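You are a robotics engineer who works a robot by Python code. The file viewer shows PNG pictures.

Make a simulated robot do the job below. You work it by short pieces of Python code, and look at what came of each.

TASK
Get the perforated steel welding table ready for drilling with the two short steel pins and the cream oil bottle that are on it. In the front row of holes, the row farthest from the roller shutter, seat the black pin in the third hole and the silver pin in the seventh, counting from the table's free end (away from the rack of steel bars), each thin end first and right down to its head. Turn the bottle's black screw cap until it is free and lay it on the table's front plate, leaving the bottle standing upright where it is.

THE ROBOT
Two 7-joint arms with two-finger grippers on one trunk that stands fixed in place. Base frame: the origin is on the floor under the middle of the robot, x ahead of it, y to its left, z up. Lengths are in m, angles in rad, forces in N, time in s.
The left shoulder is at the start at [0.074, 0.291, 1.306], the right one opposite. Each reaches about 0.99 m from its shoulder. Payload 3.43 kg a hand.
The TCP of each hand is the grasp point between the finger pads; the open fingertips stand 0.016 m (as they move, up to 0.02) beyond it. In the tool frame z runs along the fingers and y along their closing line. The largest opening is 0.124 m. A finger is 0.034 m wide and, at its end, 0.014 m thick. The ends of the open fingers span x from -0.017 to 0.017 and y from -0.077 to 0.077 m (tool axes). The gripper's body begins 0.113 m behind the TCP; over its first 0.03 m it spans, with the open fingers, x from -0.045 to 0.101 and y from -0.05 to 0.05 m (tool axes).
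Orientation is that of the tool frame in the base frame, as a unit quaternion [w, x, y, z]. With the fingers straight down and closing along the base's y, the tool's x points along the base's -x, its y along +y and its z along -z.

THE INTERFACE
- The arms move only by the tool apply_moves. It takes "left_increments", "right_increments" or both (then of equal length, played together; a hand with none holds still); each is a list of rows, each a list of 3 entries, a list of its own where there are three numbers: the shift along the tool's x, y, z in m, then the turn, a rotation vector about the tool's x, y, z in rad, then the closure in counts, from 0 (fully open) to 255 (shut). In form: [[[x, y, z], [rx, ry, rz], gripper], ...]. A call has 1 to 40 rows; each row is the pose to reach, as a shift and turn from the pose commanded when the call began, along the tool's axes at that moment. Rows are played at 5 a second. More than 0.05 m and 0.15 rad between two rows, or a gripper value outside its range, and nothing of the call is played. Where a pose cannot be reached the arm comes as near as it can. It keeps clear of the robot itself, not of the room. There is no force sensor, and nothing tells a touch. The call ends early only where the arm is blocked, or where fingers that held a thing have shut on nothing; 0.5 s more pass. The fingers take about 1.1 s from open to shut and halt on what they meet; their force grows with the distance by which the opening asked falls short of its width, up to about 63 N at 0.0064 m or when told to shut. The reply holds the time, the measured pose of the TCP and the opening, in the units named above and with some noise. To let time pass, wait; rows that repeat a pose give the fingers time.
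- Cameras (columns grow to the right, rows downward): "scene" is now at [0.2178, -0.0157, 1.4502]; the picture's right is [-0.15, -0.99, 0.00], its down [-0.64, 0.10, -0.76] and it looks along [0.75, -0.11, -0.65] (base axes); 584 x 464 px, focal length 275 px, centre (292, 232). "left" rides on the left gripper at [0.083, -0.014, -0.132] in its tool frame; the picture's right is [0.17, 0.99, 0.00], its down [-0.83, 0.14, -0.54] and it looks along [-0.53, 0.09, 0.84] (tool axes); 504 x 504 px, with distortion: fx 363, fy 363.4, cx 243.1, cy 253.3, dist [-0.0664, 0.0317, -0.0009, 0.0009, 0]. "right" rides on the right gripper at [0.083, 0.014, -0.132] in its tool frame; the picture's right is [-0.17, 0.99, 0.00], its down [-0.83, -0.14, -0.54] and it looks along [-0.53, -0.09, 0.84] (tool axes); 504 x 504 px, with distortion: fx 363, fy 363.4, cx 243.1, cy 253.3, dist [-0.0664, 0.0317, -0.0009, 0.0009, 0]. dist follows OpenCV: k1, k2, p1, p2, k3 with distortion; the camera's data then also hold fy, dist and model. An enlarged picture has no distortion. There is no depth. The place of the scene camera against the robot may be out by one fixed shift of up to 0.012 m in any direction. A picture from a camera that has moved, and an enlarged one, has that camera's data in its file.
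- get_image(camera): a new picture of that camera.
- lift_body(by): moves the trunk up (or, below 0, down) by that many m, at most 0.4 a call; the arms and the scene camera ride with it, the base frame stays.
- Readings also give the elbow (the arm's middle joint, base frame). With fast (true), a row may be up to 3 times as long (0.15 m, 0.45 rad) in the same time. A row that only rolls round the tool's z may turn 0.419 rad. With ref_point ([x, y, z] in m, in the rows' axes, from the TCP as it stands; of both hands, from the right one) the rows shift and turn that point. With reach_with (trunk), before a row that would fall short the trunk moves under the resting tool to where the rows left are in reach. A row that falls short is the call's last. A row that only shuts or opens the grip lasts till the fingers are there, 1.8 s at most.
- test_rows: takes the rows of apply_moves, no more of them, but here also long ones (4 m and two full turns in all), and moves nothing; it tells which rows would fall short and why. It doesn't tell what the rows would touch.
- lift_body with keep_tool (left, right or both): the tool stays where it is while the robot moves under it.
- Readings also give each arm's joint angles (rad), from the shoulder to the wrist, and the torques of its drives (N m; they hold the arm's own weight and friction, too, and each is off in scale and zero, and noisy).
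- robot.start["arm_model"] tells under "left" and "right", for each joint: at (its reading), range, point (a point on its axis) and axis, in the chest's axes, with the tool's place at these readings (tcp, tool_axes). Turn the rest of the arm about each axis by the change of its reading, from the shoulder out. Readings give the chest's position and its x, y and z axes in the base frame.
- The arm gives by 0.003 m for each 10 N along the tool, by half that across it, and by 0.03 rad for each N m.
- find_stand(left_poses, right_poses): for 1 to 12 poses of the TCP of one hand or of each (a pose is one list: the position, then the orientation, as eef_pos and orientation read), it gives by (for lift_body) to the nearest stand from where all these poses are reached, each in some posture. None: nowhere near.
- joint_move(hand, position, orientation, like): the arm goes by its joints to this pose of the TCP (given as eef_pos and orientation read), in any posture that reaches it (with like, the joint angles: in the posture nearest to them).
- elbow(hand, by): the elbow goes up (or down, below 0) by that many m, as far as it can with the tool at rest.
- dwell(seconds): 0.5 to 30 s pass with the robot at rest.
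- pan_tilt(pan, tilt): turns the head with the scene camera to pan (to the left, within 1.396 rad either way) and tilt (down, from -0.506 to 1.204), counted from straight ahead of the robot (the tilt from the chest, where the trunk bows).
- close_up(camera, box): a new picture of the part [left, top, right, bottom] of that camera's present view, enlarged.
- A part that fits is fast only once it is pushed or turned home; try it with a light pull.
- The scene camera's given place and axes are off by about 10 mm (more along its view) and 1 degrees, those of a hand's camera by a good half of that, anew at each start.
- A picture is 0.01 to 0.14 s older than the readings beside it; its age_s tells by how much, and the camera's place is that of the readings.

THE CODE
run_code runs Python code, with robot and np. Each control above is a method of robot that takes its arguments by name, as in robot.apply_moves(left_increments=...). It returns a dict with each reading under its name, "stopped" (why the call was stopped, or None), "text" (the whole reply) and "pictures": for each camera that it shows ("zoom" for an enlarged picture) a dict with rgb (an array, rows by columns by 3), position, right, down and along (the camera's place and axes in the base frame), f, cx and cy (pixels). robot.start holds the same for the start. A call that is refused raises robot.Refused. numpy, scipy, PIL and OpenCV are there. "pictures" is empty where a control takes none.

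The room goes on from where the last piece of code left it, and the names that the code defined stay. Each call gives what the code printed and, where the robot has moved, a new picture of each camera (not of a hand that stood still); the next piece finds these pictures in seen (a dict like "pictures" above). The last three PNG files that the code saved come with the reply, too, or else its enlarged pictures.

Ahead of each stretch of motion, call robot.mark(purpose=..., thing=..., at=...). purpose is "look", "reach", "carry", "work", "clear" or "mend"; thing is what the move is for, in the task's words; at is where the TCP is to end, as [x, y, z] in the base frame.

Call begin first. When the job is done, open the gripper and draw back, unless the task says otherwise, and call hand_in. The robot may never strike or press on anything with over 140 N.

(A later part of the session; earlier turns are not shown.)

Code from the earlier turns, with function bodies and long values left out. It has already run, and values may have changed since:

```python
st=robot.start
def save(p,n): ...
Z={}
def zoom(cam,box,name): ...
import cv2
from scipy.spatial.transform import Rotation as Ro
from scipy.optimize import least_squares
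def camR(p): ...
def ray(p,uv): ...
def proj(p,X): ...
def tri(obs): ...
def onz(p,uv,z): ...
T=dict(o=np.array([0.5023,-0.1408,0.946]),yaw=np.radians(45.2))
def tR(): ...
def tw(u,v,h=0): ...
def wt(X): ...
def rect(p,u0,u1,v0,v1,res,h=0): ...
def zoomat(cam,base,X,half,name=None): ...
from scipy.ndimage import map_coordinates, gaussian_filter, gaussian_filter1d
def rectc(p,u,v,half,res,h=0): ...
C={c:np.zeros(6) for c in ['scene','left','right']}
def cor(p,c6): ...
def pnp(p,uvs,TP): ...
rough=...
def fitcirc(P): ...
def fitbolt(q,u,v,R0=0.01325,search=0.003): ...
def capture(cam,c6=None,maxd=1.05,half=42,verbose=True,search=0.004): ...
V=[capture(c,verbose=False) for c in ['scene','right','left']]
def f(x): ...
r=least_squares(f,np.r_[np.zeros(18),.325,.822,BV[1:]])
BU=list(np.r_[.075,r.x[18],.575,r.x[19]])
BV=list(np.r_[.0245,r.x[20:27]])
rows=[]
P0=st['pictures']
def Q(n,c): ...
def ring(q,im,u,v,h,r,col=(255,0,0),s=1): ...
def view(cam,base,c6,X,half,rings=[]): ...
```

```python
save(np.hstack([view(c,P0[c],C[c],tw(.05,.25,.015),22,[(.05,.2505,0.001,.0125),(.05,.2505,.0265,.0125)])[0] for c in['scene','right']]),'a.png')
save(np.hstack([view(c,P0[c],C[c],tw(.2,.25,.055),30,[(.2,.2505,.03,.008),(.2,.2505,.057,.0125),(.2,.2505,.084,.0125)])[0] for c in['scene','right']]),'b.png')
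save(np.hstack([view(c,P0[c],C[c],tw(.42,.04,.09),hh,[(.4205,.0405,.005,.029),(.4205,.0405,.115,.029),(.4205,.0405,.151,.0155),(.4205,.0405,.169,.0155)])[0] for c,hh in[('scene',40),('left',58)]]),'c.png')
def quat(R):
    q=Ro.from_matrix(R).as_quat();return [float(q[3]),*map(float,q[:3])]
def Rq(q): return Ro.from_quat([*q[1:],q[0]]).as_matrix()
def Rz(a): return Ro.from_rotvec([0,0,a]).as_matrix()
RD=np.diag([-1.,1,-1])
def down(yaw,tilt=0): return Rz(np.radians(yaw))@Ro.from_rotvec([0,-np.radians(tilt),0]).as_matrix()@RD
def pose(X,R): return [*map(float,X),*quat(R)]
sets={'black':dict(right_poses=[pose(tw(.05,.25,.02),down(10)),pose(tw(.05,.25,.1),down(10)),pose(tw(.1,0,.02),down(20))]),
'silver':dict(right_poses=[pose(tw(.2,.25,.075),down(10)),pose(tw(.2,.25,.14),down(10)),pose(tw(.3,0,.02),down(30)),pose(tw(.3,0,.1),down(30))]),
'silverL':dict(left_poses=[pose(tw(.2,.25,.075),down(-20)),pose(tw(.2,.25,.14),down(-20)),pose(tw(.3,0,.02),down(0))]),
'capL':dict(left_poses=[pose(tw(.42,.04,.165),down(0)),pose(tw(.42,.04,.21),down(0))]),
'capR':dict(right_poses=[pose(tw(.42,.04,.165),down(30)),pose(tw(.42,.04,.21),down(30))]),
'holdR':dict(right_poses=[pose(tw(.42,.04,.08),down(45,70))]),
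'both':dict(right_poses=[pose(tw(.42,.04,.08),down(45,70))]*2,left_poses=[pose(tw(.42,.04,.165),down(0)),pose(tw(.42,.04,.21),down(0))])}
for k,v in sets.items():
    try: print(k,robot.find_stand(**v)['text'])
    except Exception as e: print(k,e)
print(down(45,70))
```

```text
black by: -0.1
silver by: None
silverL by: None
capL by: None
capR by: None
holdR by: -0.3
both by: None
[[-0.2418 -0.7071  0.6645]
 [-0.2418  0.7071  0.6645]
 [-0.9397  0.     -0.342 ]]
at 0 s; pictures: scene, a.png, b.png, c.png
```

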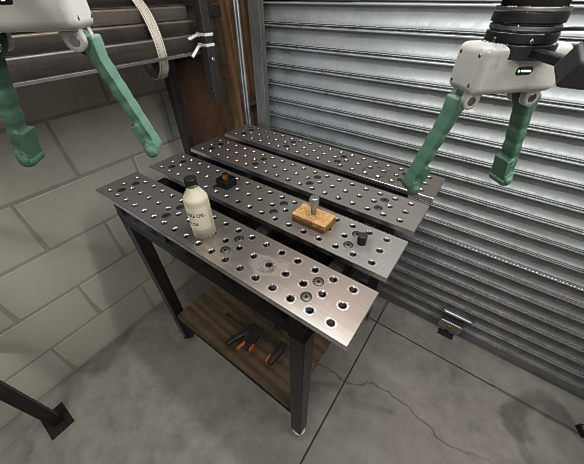

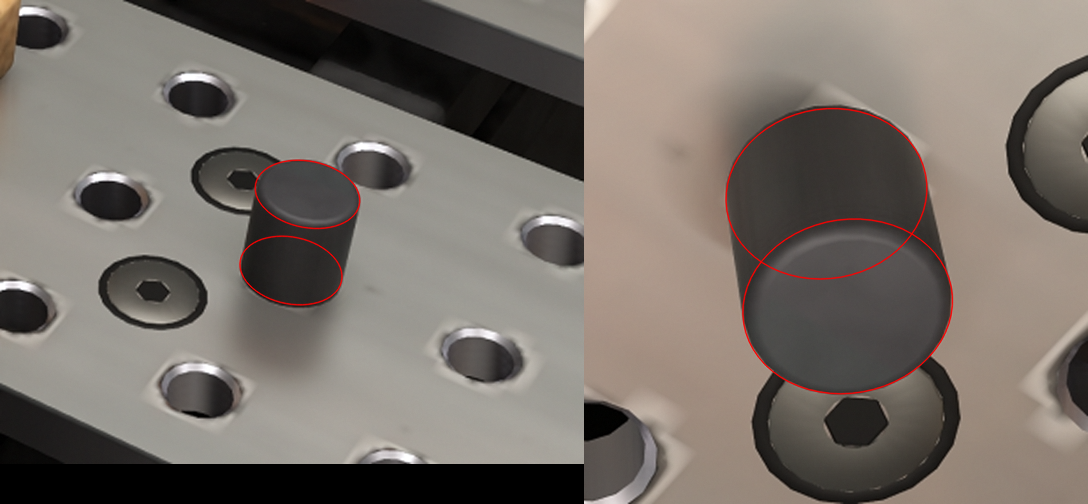

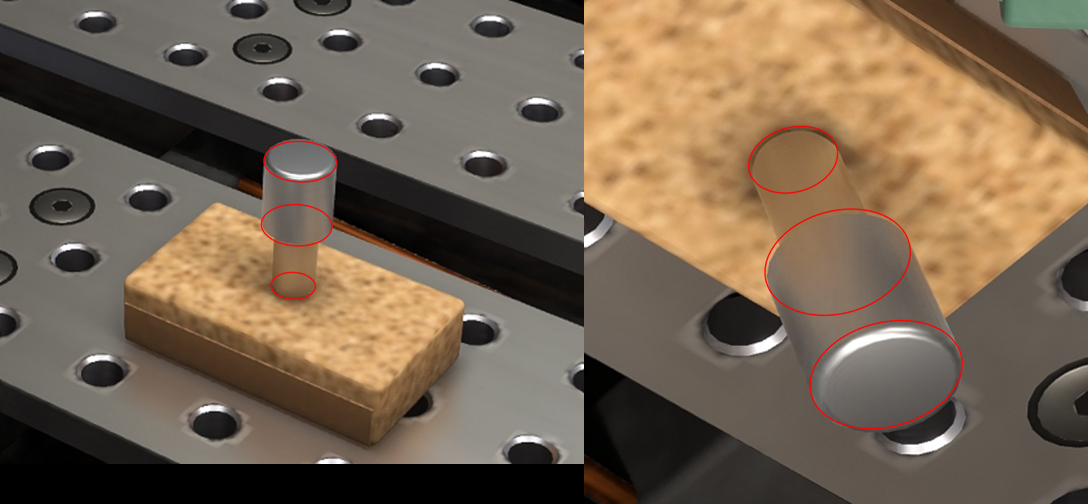

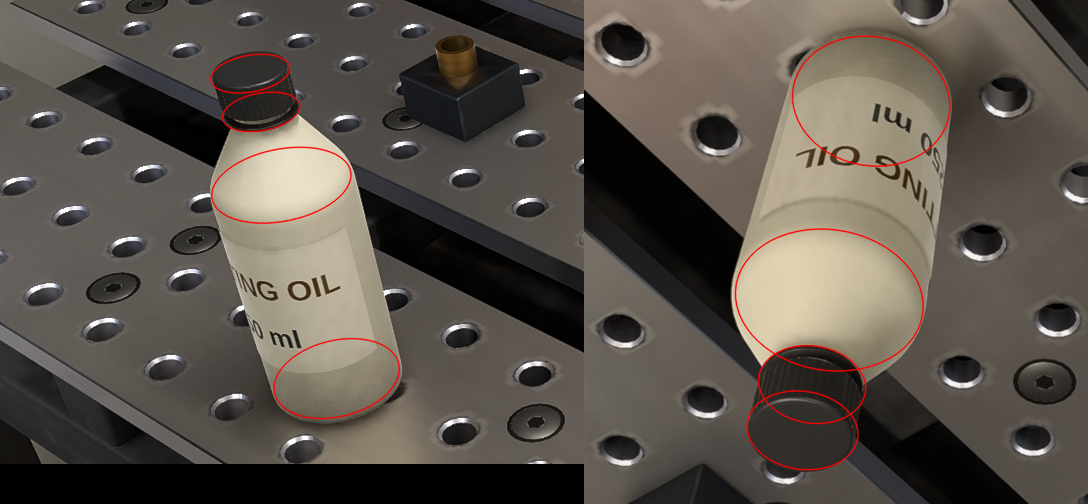

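```python
import time
def fs(**v):
    try: return robot.find_stand(**v).get('by')
    except Exception as e: return str(e)
t0=time.time()
for nm,hand,X,yaw in [('black','right',tw(.05,.25,.02),0),('blackup','right',tw(.05,.25,.09),0),('h3','right',tw(.1,0,.02),20),('silver','right',tw(.2,.25,.075),10),('silverup','right',tw(.2,.25,.13),10),('h7','right',tw(.3,0,.02),30),('h7up','right',tw(.3,0,.09),30),('capL','left',tw(.42,.04,.17),-12),('capLup','left',tw(.42,.04,.2),-12),('capR','right',tw(.42,.04,.17),30),('holdL','left',tw(.42,.04,.07),-12),('holdR','right',tw(.42,.04,.07),30)]:
    print(nm,[(t,fs(**{hand+'_poses':[pose(X,down(yaw,t))]})) for t in [0,10,20,30,45,60,75,90]],round(time.time()-t0))
```

```text
black [(0, -0.2), (10, -0.1), (20, 0.0), (30, 0.0), (45, 0.0), (60, 0.0), (75, 0.0), (90, 0.0)] 1
blackup [(0, -0.1), (10, 0.0), (20, 0.0), (30, 0.0), (45, 0.0), (60, 0.0), (75, 0.0), (90, 0.0)] 1
h3 [(0, 0.0), (10, 0.0), (20, 0.0), (30, 0.0), (45, 0.0), (60, 0.0), (75, 0.0), (90, 0.0)] 2
silver [(0, None), (10, -0.3), (20, -0.1), (30, -0.1), (45, 0.0), (60, 0.0), (75, 0.0), (90, 0.0)] 2
silverup [(0, None), (10, None), (20, -0.1), (30, -0.1), (45, 0.0), (60, 0.0), (75, 0.0), (90, 0.0)] 3
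h7 [(0, None), (10, 0.0), (20, -0.2), (30, -0.1), (45, 0.0), (60, 0.0), (75, 0.0), (90, 0.0)] 3
h7up [(0, None), (10, None), (20, -0.1), (30, -0.1), (45, 0.0), (60, 0.0), (75, 0.0), (90, 0.0)] 4
capL [(0, None), (10, None), (20, 0.0), (30, 0.0), (45, 0.0), (60, 0.0), (75, 0.0), (90, 0.0)] 4
capLup [(0, None), (10, None), (20, 0.0), (30, 0.0), (45, 0.0), (60, 0.0), (75, 0.0), (90, 0.0)] 5
capR [(0, None), (10, None), (20, None), (30, None), (45, 0.0), (60, -0.1), (75, -0.2), (90, -0.2)] 5
holdL [(0, None), (10, None), (20, -0.1), (30, -0.2), (45, -0.1), (60, 0.0), (75, 0.0), (90, 0.0)] 6
holdR [(0, None), (10, None), (20, None), (30, None), (45, -0.1), (60, -0.3), (75, -0.2), (90, -0.2)] 6
at 0 s; pictures: scene
```

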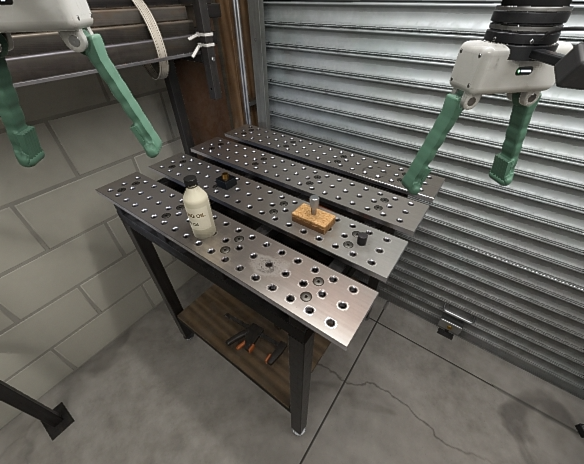

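```python
AM={h:{k:np.array(v) for k,v in st['arm_model'][h].items()} for h in['left','right']}
def chest(r): return np.array(r['chest position']),np.array(r['chest axes']).T
def rod(a,t):
    K=np.array([[0,-a[2],a[1]],[a[2],0,-a[0]],[-a[1],a[0],0]]);return np.eye(3)+np.sin(t)*K+(1-np.cos(t))*K@K
def fk(h,q,ch,full=False):
    m=AM[h];R=ch[1].copy();t=ch[0].copy();pts=[];ax=[]
    for i in range(7):
        a=m['axis'][i]/np.linalg.norm(m['axis'][i]);p=m['point'][i]
        pts.append(R@p+t);ax.append(R@a)
        Ri=rod(a,q[i]-m['at'][i]);t=t+R@(p-Ri@p);R=R@Ri
    X=R@m['tcp']+t;Rt=R@m['tool_axes'].T
    return (X,Rt,np.array(pts),np.array(ax)) if full else (X,Rt)
ch0=chest(st)
for h in AM: print(fk(h,st[h+'_joint angles'],ch0))
def logR(R): return Ro.from_matrix(R).as_rotvec()
def ik(h,X,R,ch,q0,marg=0.05,it=60):
    lo,hi=AM[h]['range'].T;lo=lo+marg;hi=hi-marg;q=np.clip(np.array(q0,float),lo,hi)
    for k in range(it):
        x,r,p,a=fk(h,q,ch,True);e=np.r_[X-x,0.3*logR(R@r.T)]
        if np.linalg.norm(e)<1e-4:break
        J=np.r_[np.cross(a,x-p).T,0.3*a.T];fr=np.ones(7,bool)
        for _ in range(3):
            Jf=J*fr;d=Jf.T@np.linalg.solve(Jf@Jf.T+(1e-4+0.05*e@e)*np.eye(6),e)
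            b=((q<=lo)&(d<0))|((q>=hi)&(d>0))
            if not b.any():break
            fr&=~b
        q=np.clip(q+d*min(1,0.3/(np.abs(d).max()+1e-9)),lo,hi)
    return q,np.linalg.norm(e)
rng=np.random.default_rng(0)
lo,hi=AM['left']['range'].T
best=0
for k in range(4000):
    q=rng.uniform(lo,hi);p=fk('left',q,ch0,True)[2];d=np.linalg.norm(p[5]-p[1])
    if d>best:best=d;bq=q
print(best,bq)
# envelope of the trunk by find_stand: farthest level reach at each height
for z in [1.5,1.4,1.3,1.2,1.1,1.0,0.9,0.8]:
    a,b=0.8,1.3;by=None
    for k in range(8):
        m=(a+b)/2;r=fs(left_poses=[pose([m,0.29,z],down(0,90)@Rz(np.pi))])
        if r is None:b=m
        else:a=m;by=r
    print(z,round(a,3),by)
def rel(h,r,X,R):
    R0=Rq(r[h+'_orientation']);return [list(map(float,R0.T@(X-np.array(r[h+'_eef_pos'])))),list(map(float,logR(R0.T@R)))]
for t in [0,10,15]:
    print(robot.test_rows(left_increments=[rel('left',st,tw(.42,.04,.17),down(-12,t))+[0]])['text'])
```

```text
(array([0.5667, 0.168 , 1.3128]), array([[-1.    ,  0.0002,  0.0006],
       [ 0.0001,  1.    , -0.0008],
       [-0.0006, -0.0008, -1.    ]]))
(array([ 0.517 , -0.3065,  1.2516]), array([[-1.    , -0.0004,  0.0001],
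       [-0.0003,  1.    ,  0.0006],
       [-0.0001,  0.0005, -1.    ]]))
0.7428136280595354 [ 0.6088  0.4238  0.0863  0.1839 -0.0176  0.0396  1.5184]
1.5 0.997 0.0
1.4 1.017 0.0
1.3 1.036 -0.1
1.2 1.062 -0.3
1.1 1.089 -0.4
1.0 1.113 -0.4
0.9 1.12 -0.4
0.8 1.113 -0.4
left hand would fall short: row 1 (row 1: the arm would meet the robot's body; short by 0.19 m and 0.122 rad; no clear posture reaches the last pose from here; it does with the tool turned by [0.279, -0.436, 0.0] rad about the base axes; with reach_with the robot looks for a place from which the rows are in reach)
left hand would fall short: row 1 (row 1: the arm would meet the robot's body; short by 0.126 m and 0.087 rad; another posture of the arm reaches the last pose; with reach_with the robot looks for a place from which the rows are in reach)
left hand would fall short: row 1 (row 1: the arm would meet the robot's body; short by 0.07 m and 0.07 rad; another posture of the arm reaches the last pose; with reach_with the robot looks for a place from which the rows are in reach)
at 0 s; pictures: scene
```

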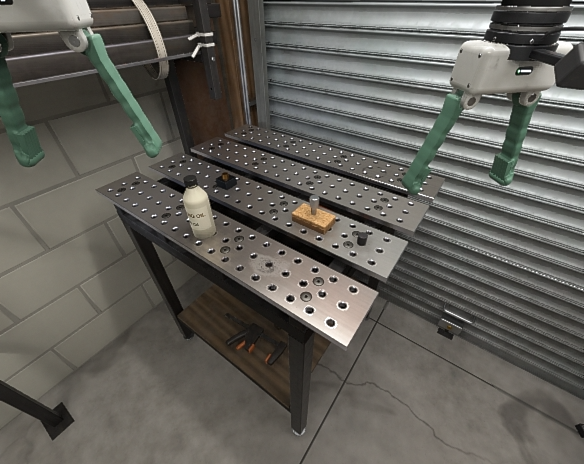

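```python
UP=Rz(np.pi)
def chby(by,k=0.22,dp=1.0):
    Rr_=Ro.from_rotvec([0,-by*dp,0]).as_matrix()
    return ch0[0]+np.array([-by*k,0,by]),Rr_@ch0[1]
def sols(h,X,R,ch,n=12,marg=0.08):
    lo,hi=AM[h]['range'].T;out=[]
    for k in range(n):
        q0=rng.uniform(lo,hi);q0[3]=rng.uniform(0.6,1.5);q0[0]=rng.uniform(0.8,2.4);q0[1]=rng.uniform(0,1)
        q,e=ik(h,X,R,ch,q0,marg)
        if e<5e-4:out.append(q)
    return out
for by in[0,-0.1,-0.15,-0.2,-0.3]:
    ch=chby(by)
    for tilt in[30,40,50]:
        ok=[y for y in range(-100,81,10) if sols('left',tw(.42,.04,.175),down(y,tilt)@UP,ch,5)]
        print(by,'cap tilt',tilt,ok[:1],ok[-1:],len(ok))
    ok=[y for y in range(20,91,5) if sols('right',tw(.42,.04,.08),down(y,82)@UP,ch,6)]
    print(by,'hold',ok)
for y in[35,45,55,60,65]: print('hold',y,fs(right_poses=[pose(tw(.42,.04,.08),down(y,82)@UP)]))
for y in[-80,-70,-60,-50,20,30,40,50,60]: print('cap',y,fs(left_poses=[pose(tw(.42,.04,.175),down(y,40)@UP)]))
```

```text
0 cap tilt 30 [-80] [60] 15
0 cap tilt 40 [-80] [60] 15
0 cap tilt 50 [-80] [60] 14
0 hold [20, 25, 30, 35, 40, 45, 50, 55, 60, 65, 70]
-0.1 cap tilt 30 [-80] [60] 14
-0.1 cap tilt 40 [-90] [60] 15
-0.1 cap tilt 50 [-90] [60] 16
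-0.1 hold [20, 25, 30, 35, 40, 45, 50, 55, 60, 65, 70, 75, 80]
-0.15 cap tilt 30 [-80] [50] 11
-0.15 cap tilt 40 [-90] [50] 12
-0.15 cap tilt 50 [-90] [60] 15
-0.15 hold [20, 25, 30, 35, 40, 45, 50, 55, 60, 65, 70, 75, 80, 85]
-0.2 cap tilt 30 [-80] [60] 13
-0.2 cap tilt 40 [-90] [60] 11
-0.2 cap tilt 50 [-90] [50] 11
-0.2 hold [20, 25, 30, 35, 40, 50, 55, 60, 65, 70, 80, 85, 90]
-0.3 cap tilt 30 [-70] [50] 5
-0.3 cap tilt 40 [-80] [50] 4
-0.3 cap tilt 50 [-80] [-20] 6
-0.3 hold [20, 25, 30, 35, 40, 45, 50, 55, 60, 65, 70, 75, 80, 85, 90]
hold 35 -0.2
hold 45 -0.3
hold 55 -0.3
hold 60 -0.4
hold 65 -0.4
cap -80 None
cap -70 -0.1
cap -60 -0.1
cap -50 -0.1
cap 20 -0.1
cap 30 -0.1
cap 40 -0.1
cap 50 -0.1
cap 60 None
at 0 s; pictures: scene
```

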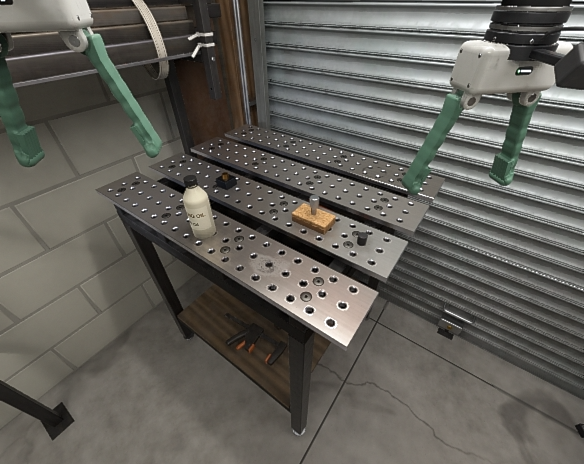

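```python
def zz(cam,box,n):
    Z[n]=robot.close_up(camera=cam,box=box)['pictures']['zoom'];return Z[n]['rgb']
save(np.hstack([zz('right',[45,225,165,345],'fr1'),zz('right',[345,180,465,300],'fr2')]),'a.png')
save(np.hstack([zz('scene',[380,135,460,200],'fs1'),zz('scene',[465,125,545,190],'fs2')]),'b.png')
save(np.hstack([zz('scene',[0,105,80,170],'fs3'),zz('scene',[105,95,185,160],'fs4')]),'c.png')
```

```text
at 0 s; pictures: a.png, b.png, c.png
```

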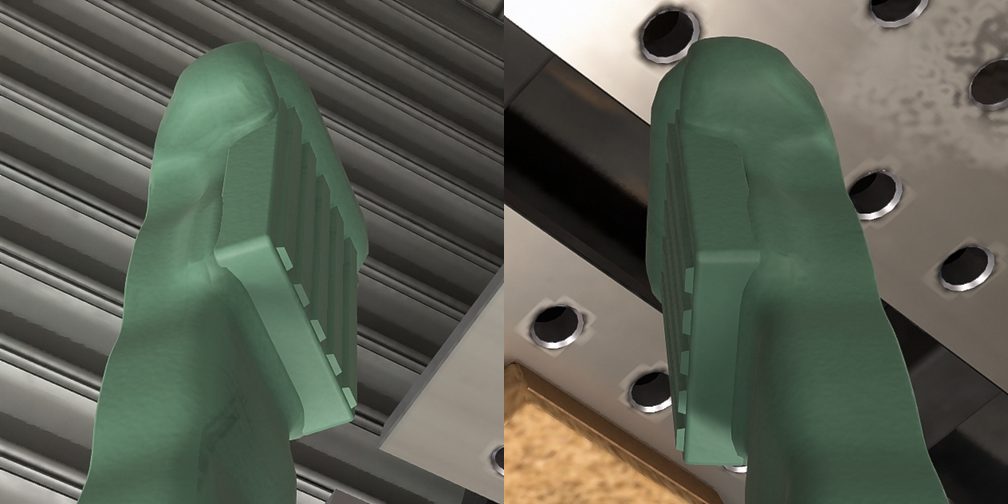

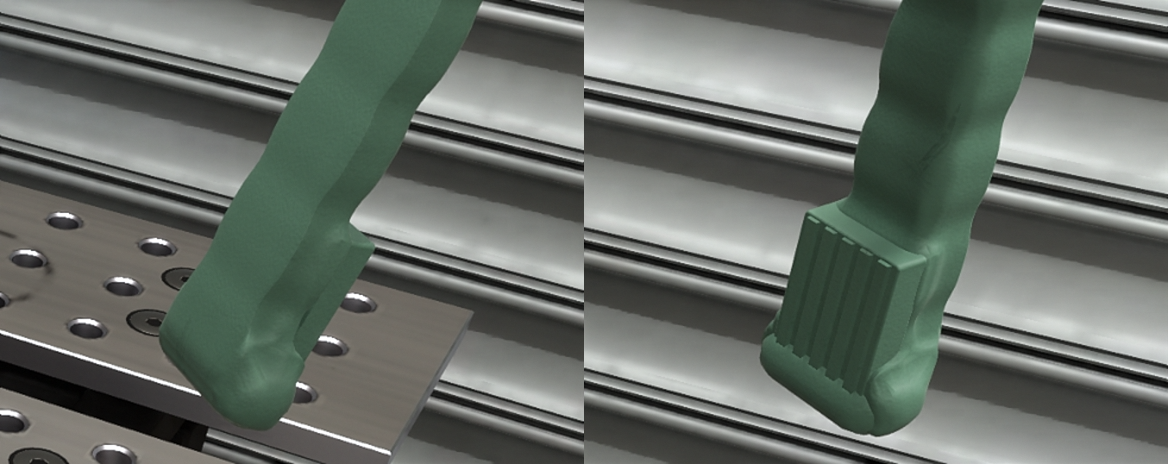

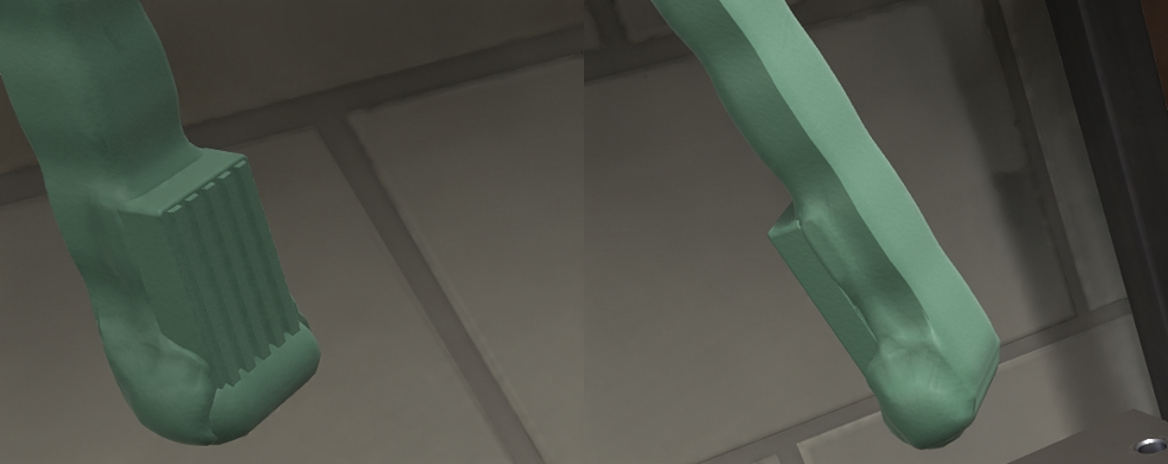

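```python
a=[(285,259),(302,296),(319,331),(335,365),(349,398),(291,110),(309,148),(324,181),(338,213),(351,241)]
b=[(300,264),(282,252.5),(264,241),(246,229.5),(229,219),(274,393),(254,381),(234,369),(215,356),(198,345)]
for x,y in zip(a,b):
    X,e=tri([(Q('fr1','right'),x),(Q('fs2','scene'),y)]);print(RD.T@(X-st['right_eef_pos']),e[0])
print('cam',RD.T@(Q('fr1','right')['position']-st['right_eef_pos']))
save(np.hstack([zz('left',[15,180,145,310],'fl1'),zz('left',[350,228,470,348],'fl2')]),'a.png')
```

```text
[ 0.0005 -0.0559 -0.0175] 0.00013259932534767974
[-0.0043 -0.0559 -0.0176] 0.00015084209004382785
[-0.0089 -0.0557 -0.0177] 0.00012339770288822863
[-0.0136 -0.0555 -0.0178] 4.7551675493577305e-05
[-0.0184 -0.0557 -0.0177] 2.0584101048694736e-05
[ 0.0023 -0.0635  0.01  ] 0.0005501127581950626
[-0.0031 -0.0635  0.0103] 0.0006490136257684927
[-0.0082 -0.0634  0.0106] 0.0004567377562742884
[-0.0132 -0.0632  0.0104] 0.0002091205117157083
[-0.0177 -0.063   0.0104] 3.397982866720206e-05
cam [ 0.0809  0.0112 -0.134 ]
at 0 s; pictures: a.png
```

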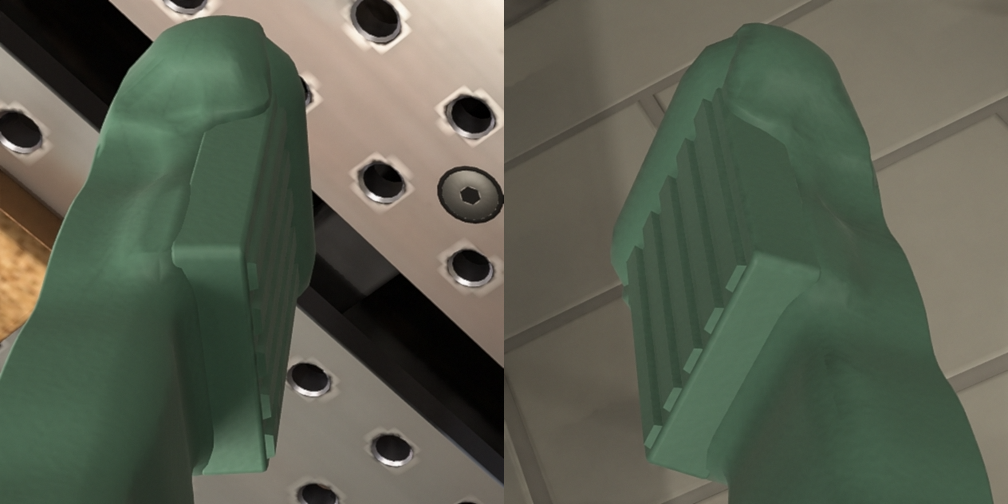

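```python
ribs={('right',-1,'fr1','right'):a[:5],('right',-1,'fs2','scene'):b[:5],
('right',1,'fr2','right'):[(185,281),(182,324),(179.5,364),(177.5,402),(176,439)],
('left',1,'fl2','left'):[(232,277),(209,321),(187,363),(167,401),(148,437)],
('left',1,'fs3','scene'):[(174,209),(191,197),(208,186),(224,175),(240,164)],
('left',-1,'fl1','left'):[(253,276),None,None,(266,406),(270,445)]}
T0=dict(T);R_T0=tR()
def totable(q):  # camera expressed in a right-handed table frame (u,-v,h)
    Rt=Rz(T['yaw']);p=dict(q);p['position']=Rt.T@(q['position']-T['o'])
    p['right'],p['down'],p['along']=(Rt.T@camR(q)).T;return p
RQ={k:totable(Q(k[2],k[3])) for k in ribs}
def ribres(o,yaw,yr,zr,sp):
    out=[]
    for k,pts in ribs.items():
        for i,uv in enumerate(pts):
            if uv is None:continue
            X=np.array(st[k[0]+'_eef_pos'])+RD@np.array([(2-i)*sp,k[1]*yr,zr]);Xt=Rz(yaw).T@(X-o)
            q=RQ[k];out+=list((proj(q,Xt)[0]-uv)/q['f']*((Xt-q['position'])@q['along'])*1000)
    return np.array(out)
r=least_squares(lambda x:ribres(np.r_[x[:2],0.946],*x[2:]),[*T['o'][:2],T['yaw'],.055,-.017,.0047]);print(r.x,np.degrees(r.x[2]),r.fun.std(),np.round(r.fun,1))
for x,y in zip(ribs[('left',1,'fl2','left')],ribs[('left',1,'fs3','scene')]):
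    X,e=tri([(Q('fl2','left'),x),(Q('fs3','scene'),y)]);print(RD.T@(X-st['left_eef_pos']),e[0])
print('cam',RD.T@(Q('fl1','left')['position']-st['left_eef_pos']))
X,e=tri([(Q('fl2','left'),(240,27)),(Q('fs3','scene'),(214,442))]);print('tipL',RD.T@(X-st['left_eef_pos']),e[0])
X,e=tri([(Q('fr1','right'),(257,43)),(Q('fs2','scene'),(288,433))]);print('tipR',RD.T@(X-st['right_eef_pos']),e[0])
```

```text
[ 0.495  -0.1409  0.7846  0.0551 -0.0185  0.0047] 44.95187662239002 0.3347142431170118 [ 0.3 -0.1  0.3 -0.2  0.3 -0.1  0.3 -0.1  0.4 -0.1 -0.  -0.6 -0.1 -0.5
 -0.1 -0.5  0.  -0.3 -0.  -0.4  0.6 -0.2  0.6 -0.3  0.7 -0.2  0.7 -0.1
  0.6 -0.  -0.5 -0.2 -0.4 -0.4 -0.3 -0.5 -0.3 -0.5 -0.4 -0.3  0.3 -0.2
  0.3 -0.1  0.2 -0.2  0.2 -0.2  0.2 -0.1 -0.5 -0.2 -0.5 -0.2 -0.5 -0.1]
[ 0.0032  0.0562 -0.0182] 7.712484380334374e-05
[-0.0017  0.0563 -0.0181] 2.6197684315255798e-05
[-0.0068  0.0565 -0.018 ] 1.4975552435788512e-05
[-0.0114  0.0565 -0.018 ] 1.531213493625361e-05
[-0.0159  0.0563 -0.0181] 3.120437613050521e-05
cam [ 0.0723 -0.0122 -0.1153]
tipL [0.0096 0.0681 0.0171] 0.0004071451153035224
tipR [ 0.0073 -0.0674  0.017 ] 0.00022309325944555055
at 0 s; pictures: none, as the robot has not moved
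```

```python
T['o']=np.array([0.495,-0.1409,0.947]);T['yaw']=0.7846
def solve(w,c0):
    def f(x):
        q=cor(w['p'],x);out=[]
        for (i,j),o in w['obs'].items():
            c=(tw(BU[i],BV[j])-q['position'])@camR(q);out+=list((c[:2]/c[2]-o)*c[2]*1000/0.04)
        return np.r_[out,(x-c0)[:3]/0.001,(x-c0)[3:]/0.003]
    r=least_squares(f,c0);return r.x,np.abs(r.fun[:-6]).max()*0.04
for w in V:
    for k in range(30): C[w['cam']],e=solve(w,C[w['cam']])
    print(w['cam'],C[w['cam']],e)
# camera in tool frame
HE={}
for w in V[1:]:
    h=w['cam'];q=cor(w['p'],C[h]);HE[h]=(RD.T@(q['position']-st[h+'_eef_pos']),RD.T@camR(q));print(HE[h])
robot.mark(purpose='reach',thing='black pin',at=list(map(float,tw(.05,.2505,.028))))
cur=robot.lift_body(by=-0.15);print(cur['text'])
```

```text
scene [ 0.0051  0.0041  0.0003 -0.0071  0.005   0.0142] 0.05563198246598458
right [-0.0025 -0.0023 -0.0057  0.0011  0.0024  0.0079] 0.06114641353330253
left [ 0.0008 -0.0036  0.0157 -0.0001 -0.0075  0.0047] 0.058439106885352365
(array([ 0.0888,  0.0113, -0.135 ]), array([[-0.17  , -0.8302, -0.5309],
       [ 0.9854, -0.1466, -0.0862],
       [-0.0063, -0.5378,  0.843 ]]))
(array([ 0.0783, -0.0123, -0.1163]), array([[ 0.1591, -0.8307, -0.5335],
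       [ 0.9873,  0.1353,  0.0837],
       [ 0.0027, -0.54  ,  0.8417]]))
t: 2.4
left_eef_pos: [0.5878, 0.1675, 1.102]
left_orientation: [-0.068, 0.0, 0.998, -0.001]
left_gripper_width: 0.1239
left_joint angles: [2.958, 0.183, -2.149, 1.384, -1.459, 0.932, 2.552]
left_joint torques: [15.98, 4.7, 3.92, -5.43, -0.39, 0.26, 0.38]
left_elbow: [0.3851, 0.3358, 1.4127]
right_eef_pos: [0.5179, -0.3075, 1.1021]
right_orientation: [0.001, 0.0, 1.0, 0.0]
right_gripper_width: 0.1241
right_joint angles: [0.115, 2.56, 0.819, 1.92, -1.248, 0.773, 2.698]
right_joint torques: [16.44, 5.4, 5.15, -6.47, -0.08, -0.05, 0.06]
right_elbow: [0.2791, -0.4832, 1.443]
trunk travel left (down, up): [-0.311, 0.28]
chest position: [0.0831, -0.0007, 1.1724]
chest axes: [[0.8182, -0.0001, -0.5749], [0.0, 1.0, -0.0001], [0.5749, 0.0, 0.8182]]
head pan, tilt: [-0.15, 0.71]
the left hand was carried 0.019 m aside
at 2 s; pictures: scene, right, left
```

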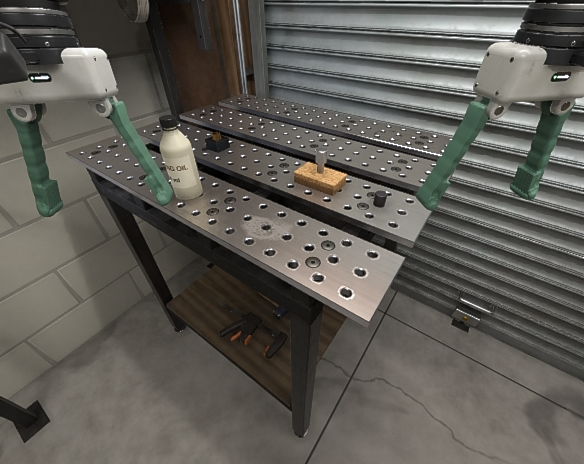

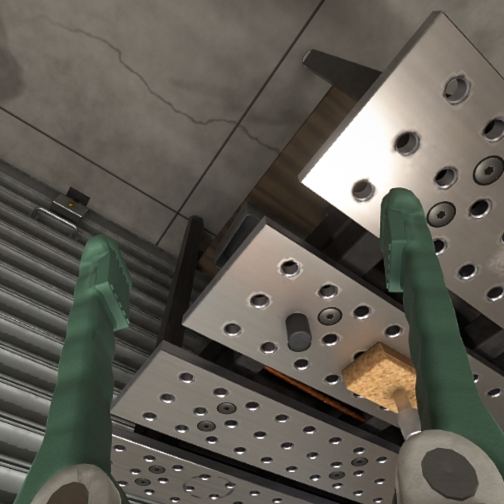

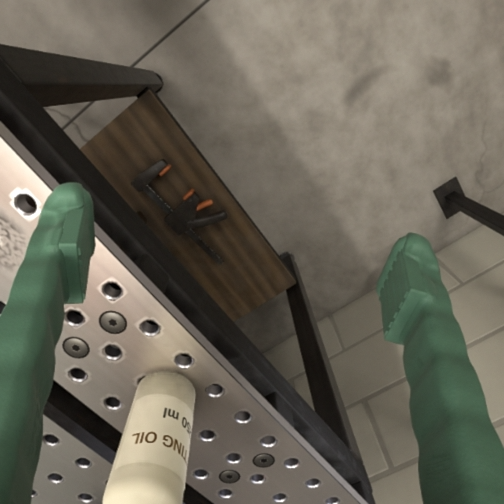

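```python
LAST={}
def locate(cam,verbose=False):
    w=capture(cam,verbose=verbose);c=C[cam]
    if len(w['obs'])>=2:
        for k in range(3 if len(w['obs'])>=4 else 1):c,e=solve(w,c)
    else:e=-1
    w['c']=c;w['q']=cor(w['p'],c);LAST[cam]=w
    s=f"{cam}: n={len(w['obs'])} err={e:.2f} dC={np.round((c-C[cam])*1000,1)}"
    if cam!='scene':
        R=camR(w['q'])@HE[cam][1].T;X=w['q']['position']-R@HE[cam][0];w['X'],w['R']=X,R
        s+=f" tcp(table)={np.round(wt(X)*1000,1)} seen-read={np.round((X-cur[cam+'_eef_pos'])*1000,1)} rot={np.round(logR(R@Rq(cur[cam+'_orientation']).T)*1000,1)}"
    print(s);return w
for c in['scene','right','left']:locate(c)
CMD={h:(np.array(cur[h+'_eef_pos']),Rq(cur[h+'_orientation'])) for h in['left','right']};G={'left':0,'right':0}
def rows(h,ps):
    X0,R0=CMD[h];return [[list(map(float,R0.T@(X-X0))),list(map(float,logR(R0.T@R))),int(round(g))] for X,R,g in ps]
def test(**k):
    try:return robot.test_rows(**{h+'_increments':rows(h,ps) for h,ps in k.items()})['text']
    except Exception as e:return str(e)
for tilt in[20,30]:
  for y0 in[10,25]:
    ps=[(tw(.05,.25,.07),down(y0,tilt),150),(tw(.05,.25,.028),down(y0,tilt),150),(tw(.05,.25,.1),down(y0,tilt),150),(tw(.1,0,.09),down(y0+15,tilt),150),(tw(.1,0,.028),down(y0+15,tilt),150),(tw(.1,0,.08),down(y0+15,tilt),150),(tw(.2,.25,.13),down(y0+5,tilt),150),(tw(.2,.25,.085),down(y0+5,tilt),150),(tw(.2,.25,.14),down(y0+5,tilt),150),(tw(.3,0,.09),down(y0+25,tilt),150),(tw(.3,0,.028),down(y0+25,tilt),150)]
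    print(tilt,y0,test(right=ps))
print(test(right=[(tw(.05,.25,.1),down(100,0),150),(tw(.05,.25,.07),down(0,25)@UP,150)]+[(X,down(15,25)@UP,g) for X,R,g in ps]))
```

```text
scene: n=9 err=0.02 dC=[ 0.1  0.1 -0.1  0.  -0.2 -0. ]
right: n=8 err=0.05 dC=[-0.6 -1.4 -0.7  1.   1.5  0.1] tcp(table)=[-101.8  132.6  155.6] seen-read=[-1.3  0.8  0.5] rot=[ 0.1  0.6 -0.2]
left: n=4 err=0.02 dC=[-0.8 -0.5  0.6  0.4  2.4  1.5] tcp(table)=[ 283.2 -152.8  154.3] seen-read=[-0.3 -0.1 -0.7] rot=[ 2.6  0.3 -0.7]
20 10 right hand would fall short: row 4, 5, 6, 7, 8, 9, 10, 11 (row 4: joint 2, 5 at its end (1 is at the shoulder); short by 0.168 m and 0.175 rad; another posture of the arm reaches the last pose; with reach_with the robot looks for a place from which the rows are in reach)
20 25 right hand would fall short: row 4, 5, 6, 7, 8, 9, 10, 11 (row 4: joint 2, 5 at its end (1 is at the shoulder); short by 0.124 m and 0.122 rad; another posture of the arm reaches the last pose; with reach_with the robot looks for a place from which the rows are in reach)
30 10 right hand would fall short: row 4, 5, 6, 7, 8, 9, 10, 11 (row 4: joint 2, 5 at its end (1 is at the shoulder); short by 0.097 m and 0.105 rad; another posture of the arm reaches the last pose; with reach_with the robot looks for a place from which the rows are in reach)
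30 25 right hand would fall short: row 4, 5, 6, 7, 8, 9, 10, 11 (row 4: joint 2 at its end (1 is at the shoulder); short by 0.044 m and 0.052 rad; another posture of the arm reaches the last pose; with reach_with the robot looks for a place from which the rows are in reach)
right hand would fall short: row 1, 2, 3, 4, 5, 6, 7, 8, 9, 10, 11, 12, 13 (row 1: joint 2, 5 at its end (1 is at the shoulder); short by 0.139 m and 1.222 rad; another posture of the arm reaches the last pose; with reach_with the robot looks for a place from which the rows are in reach)
at 2 s; pictures: scene, 375_zoom.png, 376_zoom.png, 377_zoom.png
```

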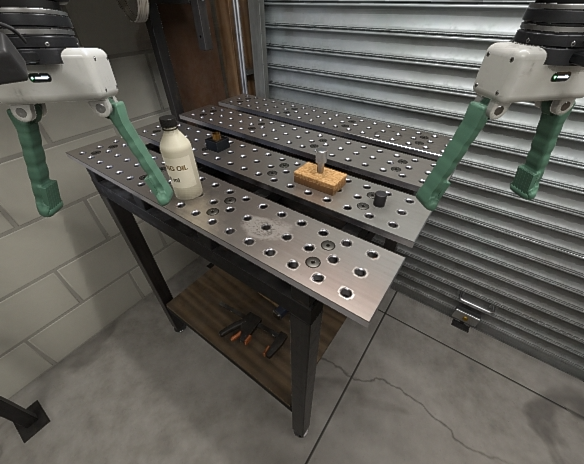

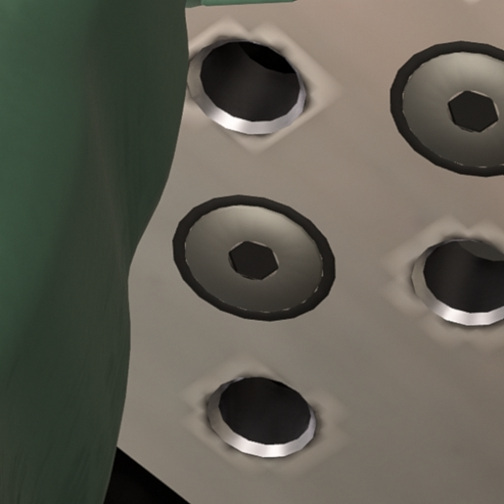

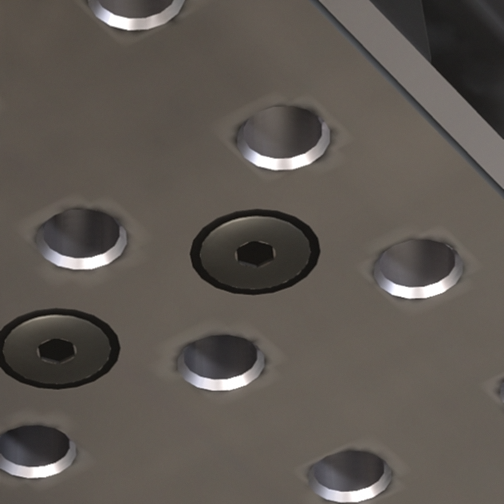

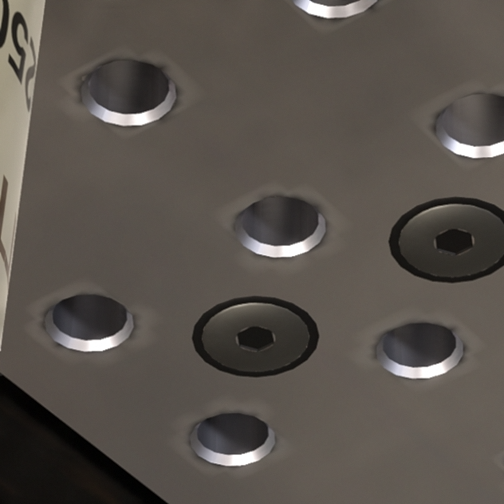

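```python
ch=chest(cur)
def margin(h,q):
    lo,hi=AM[h]['range'].T;return np.minimum(q-lo,hi-q).min()
def centre(h,q,X,R,ch,n=25,step=0.08):
    lo,hi=AM[h]['range'].T
    for k in range(n):
        x,r,p,a=fk(h,q,ch,True);J=np.r_[np.cross(a,x-p).T,a.T];nv=np.linalg.svd(J)[2][-1]
        g=1/(q-lo+.05)**2-1/(hi-q+.05)**2;s=np.clip(0.05*(g@nv),-step,step)
        if abs(s)<0.002:break
        q2,e=ik(h,X,R,ch,q+s*nv,0.01)
        if e>5e-4:break
        q=q2
    return q
def branches(h,X,R,ch,n=60):
    lo,hi=AM[h]['range'].T;out=[]
    for k in range(n):
        q,e=ik(h,X,R,ch,rng.uniform(lo,hi),0.02,80)
        if e<5e-4:
            q=centre(h,q,X,R,ch,60)
            if all(np.abs(q-o).max()>0.4 for o in out):out.append(q)
    return out
def lerp(a,b,s): return a[0]+(b[0]-a[0])*s,a[1]@Ro.from_rotvec(s*logR(a[1].T@b[1])).as_matrix()
def track(h,q,ps,ch,n=6):
    out=[];a=fk(h,q,ch)
    for p in ps:
        for s in np.arange(1,n+1)/n:
            X,R=lerp(a,p,s);q,e=ik(h,X,R,ch,q,0.01)
            if e>1e-3:return out
            q=centre(h,q,X,R,ch,2)
        a=p;out.append(q)
    return out
for roll,nm in[(np.eye(3),'near'),(UP,'far')]:
  for tilt,y0 in[(25,10),(30,25)]:
    ps=[(tw(.05,.25,.09),down(y0,tilt)),(tw(.05,.25,.028),down(y0,tilt)),(tw(.1,0,.09),down(y0+15,tilt)),(tw(.1,0,.028),down(y0+15,tilt)),(tw(.2,.25,.085),down(y0+5,tilt)),(tw(.2,.25,.14),down(y0+5,tilt)),(tw(.3,0,.09),down(y0+25,tilt)),(tw(.3,0,.028),down(y0+25,tilt))]
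    ps=[(X,R@roll) for X,R in ps]
    for q in branches('right',*ps[0],ch):
        tr=track('right',q,ps,ch);print(nm,tilt,y0,np.round(q,2),np.round(fk('right',q,ch,True)[2][3],2),[round(float(margin('right',x)),2) for x in tr])
```

```text
near 25 10 [-0.41  2.47  1.24  1.68 -1.24  0.11  2.42] [ 0.38 -0.51  1.32] [0.09, 0.11]
near 25 10 [ 2.74  0.67 -1.91  1.68 -1.23  0.11  2.43] [ 0.38 -0.51  1.32] [0.22, 0.27, 0.14, 0.12, 0.3, 0.26, 0.32, 0.35]
near 30 25 [-0.34  2.38  1.12  1.75 -1.02  0.15  2.18] [ 0.35 -0.54  1.32] [0.19, 0.21]
near 30 25 [ 2.63  0.8  -1.76  1.73 -1.19  0.07  2.11] [ 0.36 -0.55  1.28] [0.27, 0.33, 0.28, 0.34, 0.36, 0.32, 0.39, 0.43]
far 25 10 [ 2.73  0.67 -1.9   1.68 -1.24  0.1  -0.72] [ 0.38 -0.51  1.32] [0.22, 0.28, 0.21, 0.28, 0.32, 0.25, 0.32, 0.38]
far 25 10 [-0.4   2.48  1.23  1.68 -1.24  0.11 -0.72] [ 0.38 -0.51  1.32] [0.09, 0.11]
far 30 25 [-0.34  2.38  1.11  1.75 -1.01  0.15 -0.96] [ 0.35 -0.54  1.32] [0.18, 0.21]
far 30 25 [ 2.64  0.8  -1.77  1.73 -1.19  0.08 -1.03] [ 0.36 -0.55  1.28] [0.28, 0.34, 0.29, 0.35, 0.38, 0.31, 0.39, 0.45]
at 2 s; pictures: none, as the robot has not moved
```

```python
X,e=tri([(cor(P0['scene'],C['scene']),(58,420)),(cor(P0['left'],C['left']),(437,143))]);print('foot',X,wt(X),e)
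s0=cor(P0['scene'],C['scene'])
for uv in[(578,430),(450,340),(560,400),(100,360),(30,395)]:print(uv,onz(s0,uv,0),wt(onz(s0,uv,0)))
Rb=down(25,28)
Xg=tw(.05,.2505,.019)-Rb[:,2]*0.013
Xp=Xg+np.array([0,0,0.075])-0.01*Rb[:,2]
qg,e=ik('right',Xp,Rb,ch,[2.63,0.8,-1.76,1.73,-1.19,0.07,2.11]);qg=centre('right',qg,Xp,Rb,ch);print(qg,e,wt(Xp))
q0=np.array(cur['right_joint angles'])
for s in np.linspace(0,1,11):
    x,R,p,a=fk('right',q0+(qg-q0)*s,ch,True);print(round(s,1),x,wt(x),R[:,2],p[3])
```

```text
foot [0.7565 0.964  0.0127] [ 0.9657 -0.5972 -0.9343] [np.float64(0.002748767063327783), np.float64(0.002748767063327799)]
(578, 430) [ 0.3475 -1.2933  0.    ] [-0.9186  0.7113 -0.947 ]
(450, 340) [ 0.8162 -0.9877  0.    ] [-0.371   0.8262 -0.947 ]
(560, 400) [ 0.4617 -1.3196  0.    ] [-0.8564  0.8106 -0.947 ]
(100, 360) [1.0192 0.8784 0.    ] [ 1.0912 -0.351  -0.947 ]
(30, 395) [0.8961 1.1514 0.    ] [ 1.1969 -0.6311 -0.947 ]
[ 2.7085  0.7804 -1.7891  1.7044 -1.2399  0.1517  2.1161] 7.031099115673431e-06 [0.0399 0.2468 0.1143]
0.0 [ 0.517  -0.308   1.1022] [-0.1025  0.1338  0.1552] [ 0.0013  0.0001 -1.    ] [ 0.2783 -0.4835  1.4444]
0.1 [ 0.5214 -0.4215  1.1418] [-0.1796  0.2173  0.1948] [ 0.1683  0.0439 -0.9847] [ 0.1945 -0.5443  1.4371]
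0.2 [ 0.5043 -0.5129  1.1469] [-0.2562  0.2698  0.1999] [ 0.2989  0.1092 -0.948 ] [ 0.1251 -0.5963  1.3969]
0.3 [ 0.4904 -0.5685  1.1177] [-0.3054  0.2994  0.1707] [ 0.3927  0.1991 -0.8978] [ 0.0831 -0.6368  1.3335]
0.4 [ 0.4966 -0.5816  1.0696] [-0.3102  0.313   0.1226] [ 0.4471  0.3072 -0.84  ] [ 0.0756 -0.6637  1.2616]
0.5 [ 0.5256 -0.5539  1.0235] [-0.2701  0.3138  0.0765] [ 0.4586  0.417  -0.7847] [ 0.1025 -0.6761  1.1976]
0.6 [ 0.5679 -0.4953  0.9945] [-0.1988  0.3023  0.0475] [ 0.43    0.5047 -0.7485] [ 0.1562 -0.6736  1.1561]
0.7 [ 0.6105 -0.422   0.9872] [-0.1169  0.2805  0.0402] [ 0.3792  0.5437 -0.7487] [ 0.2237 -0.6571  1.1466]
0.8 [ 0.6451 -0.3524  0.9977] [-0.0432  0.2557  0.0507] [ 0.3394  0.5112 -0.7895] [ 0.2891 -0.6279  1.1718]
0.9 [ 0.6724 -0.3037  1.0215] [0.0105 0.2406 0.0745] [ 0.348   0.3951 -0.8501] [ 0.3378 -0.5882  1.2273]
1.0 [ 0.6976 -0.2874  1.0613] [0.0398 0.2468 0.1143] [ 0.4254  0.1984 -0.8829] [ 0.3586 -0.5402  1.3031]
at 2 s; pictures: none, as the robot has not moved
```

```python
Xp=Xg-0.135*Rb[:,2]
qg,e=ik('right',Xp,Rb,ch,qg);qg=centre('right',qg,Xp,Rb,ch);print(qg,e,wt(Xp))
def jm(h,X,R,q):
    global cur
    cur=robot.joint_move(hand=h,position=list(map(float,X)),orientation=quat(R),like=list(map(float,q)));CMD[h]=(X.copy(),R.copy());print(cur['text'])
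robot.mark(purpose='reach',thing='black pin',at=list(map(float,Xg)))
jm('right',Xp,Rb,qg)
w=locate('right')
save(w['p'],'a.png')
```

```text
[ 2.8216  0.8908 -1.7701  1.8538 -1.3216  0.213   2.1617] 7.054911983947166e-05 [-0.0153  0.2268  0.1497]
t: 11.3
left_eef_pos: [0.5867, 0.1679, 1.1004]
left_orientation: [-0.068, 0.0, 0.998, -0.001]
left_gripper_width: 0.1239
left_joint angles: [2.953, 0.185, -2.14, 1.382, -1.466, 0.927, 2.55]
left_joint torques: [17.56, 3.55, 4.06, -6.05, -0.48, 0.4, 0.27]
left_elbow: [0.3859, 0.3356, 1.4169]
right_eef_pos: [0.6449, -0.3127, 1.0958]
right_orientation: [0.234, -0.211, 0.948, 0.051]
right_gripper_width: 0.1241
right_joint angles: [2.831, 0.888, -1.784, 1.852, -1.318, 0.22, 2.157]
right_joint torques: [18.65, -6.96, 8.26, -4.66, 0.97, -0.37, 0.13]
right_elbow: [0.3178, -0.5701, 1.3151]
trunk travel left (down, up): [-0.311, 0.28]
chest position: [0.0834, -0.0007, 1.1724]
chest axes: [[0.8181, -0.0001, -0.5751], [0.0, 1.0, -0.0001], [0.5751, 0.0, 0.8181]]
head pan, tilt: [-0.15, 0.71]
right: n=8 err=0.04 dC=[-0.5 -0.8 -0.6 -0.3 -0.6  0.2] tcp(table)=[-17.1 226.  149.2] seen-read=[-2.3 -0.3  0.4] rot=[0.2 0.2 0.4]
at 11 s; pictures: scene, right, a.png
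```

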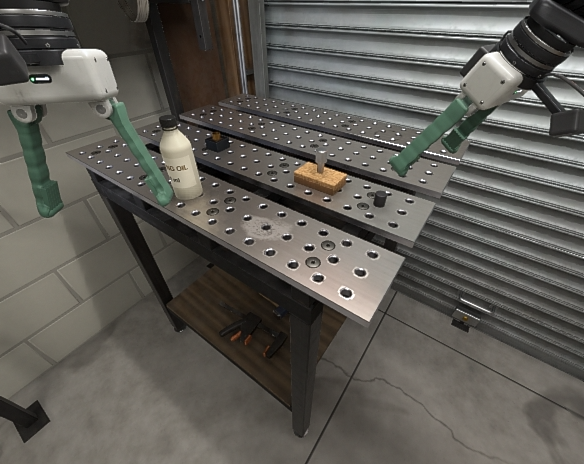

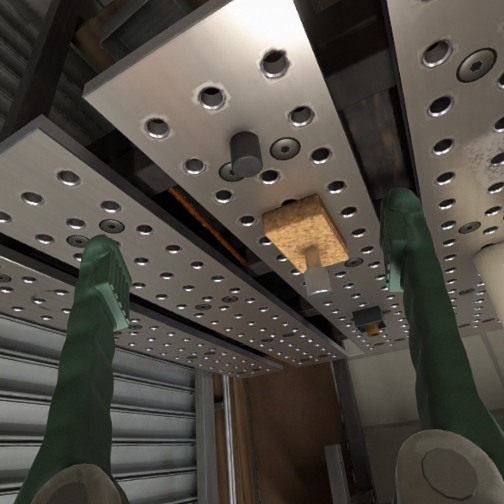

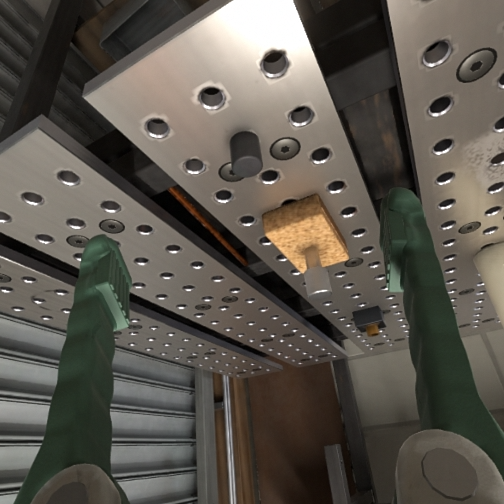

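```python
def seg(a,b,g0,g1,n,ease=True):
    out=[]
    for k in range(1,n+1):
        s=k/n;e=(0.5*s+0.5*(3*s*s-2*s**3)) if ease else s
        X,R=lerp(a,b,e);out.append((X,R,g0+(g1-g0)*s))
    return out
def go(quiet=False,**k):
    global cur,PREV
    PREV=dict(CMD)
    cur=robot.apply_moves(**{h+'_increments':rows(h,ps) for h,ps in k.items()})
    for h,ps in k.items():
        CMD[h]=(ps[-1][0].copy(),ps[-1][1].copy());G[h]=ps[-1][2]
        print(h,'t',cur['t'],'stopped',cur['stopped'],'table',np.round(wt(cur[h+'_eef_pos'])*1000,1),'read-cmd',np.round((cur[h+'_eef_pos']-CMD[h][0])*1000,1),np.round(logR(Rq(cur[h+'_orientation'])@CMD[h][1].T),3),'w',cur[h+'_gripper_width'],'\n q',cur[h+'_joint angles'],'tq',cur[h+'_joint torques'],'chest',cur['chest position'])
    ex=cur['text'].split('head pan')[-1].split('\n')[1:]
    if ex:print(ex)
    return cur
ps=seg(CMD['right'],(Xg-0.012*Rb[:,2]+tR()@np.array([.0018,.0008,.0005]),Rb),0,140,6)
print(test(right=ps))
go(right=ps);w=locate('right');s=locate('scene')
save(np.hstack([view('scene',s['p'],s['c'],tw(.05,.25,.03),36)[0],view('right',w['p'],w['c'],tw(.05,.25,.03),110)[0]]),'a.png')
```

```text
every row is in reach
right t 13.0 stopped None table [ 42.1 246.5  41.8] read-cmd [0.3 1.5 0.2] [-0.001 -0.002  0.004] w 0.0557 
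 q [2.609, 0.808, -1.852, 1.766, -1.119, 0.044, 2.124] tq [21.78, -4.76, 9.43, -3.49, 1.01, -0.39, 0.16] chest [0.0835, -0.0008, 1.1725]
right: n=2 err=0.01 dC=[-0.6 -1.1 -0.2  1.4 -1.5 -1.6] tcp(table)=[ 41.  247.7  40.5] seen-read=[ 0.1 -1.7 -1.3] rot=[-2.   0.9 -2.9]
scene: n=8 err=0.03 dC=[ 0.  -0.   0.  -0.1 -0.  -0.1]
at 13 s; pictures: scene, right, a.png
```

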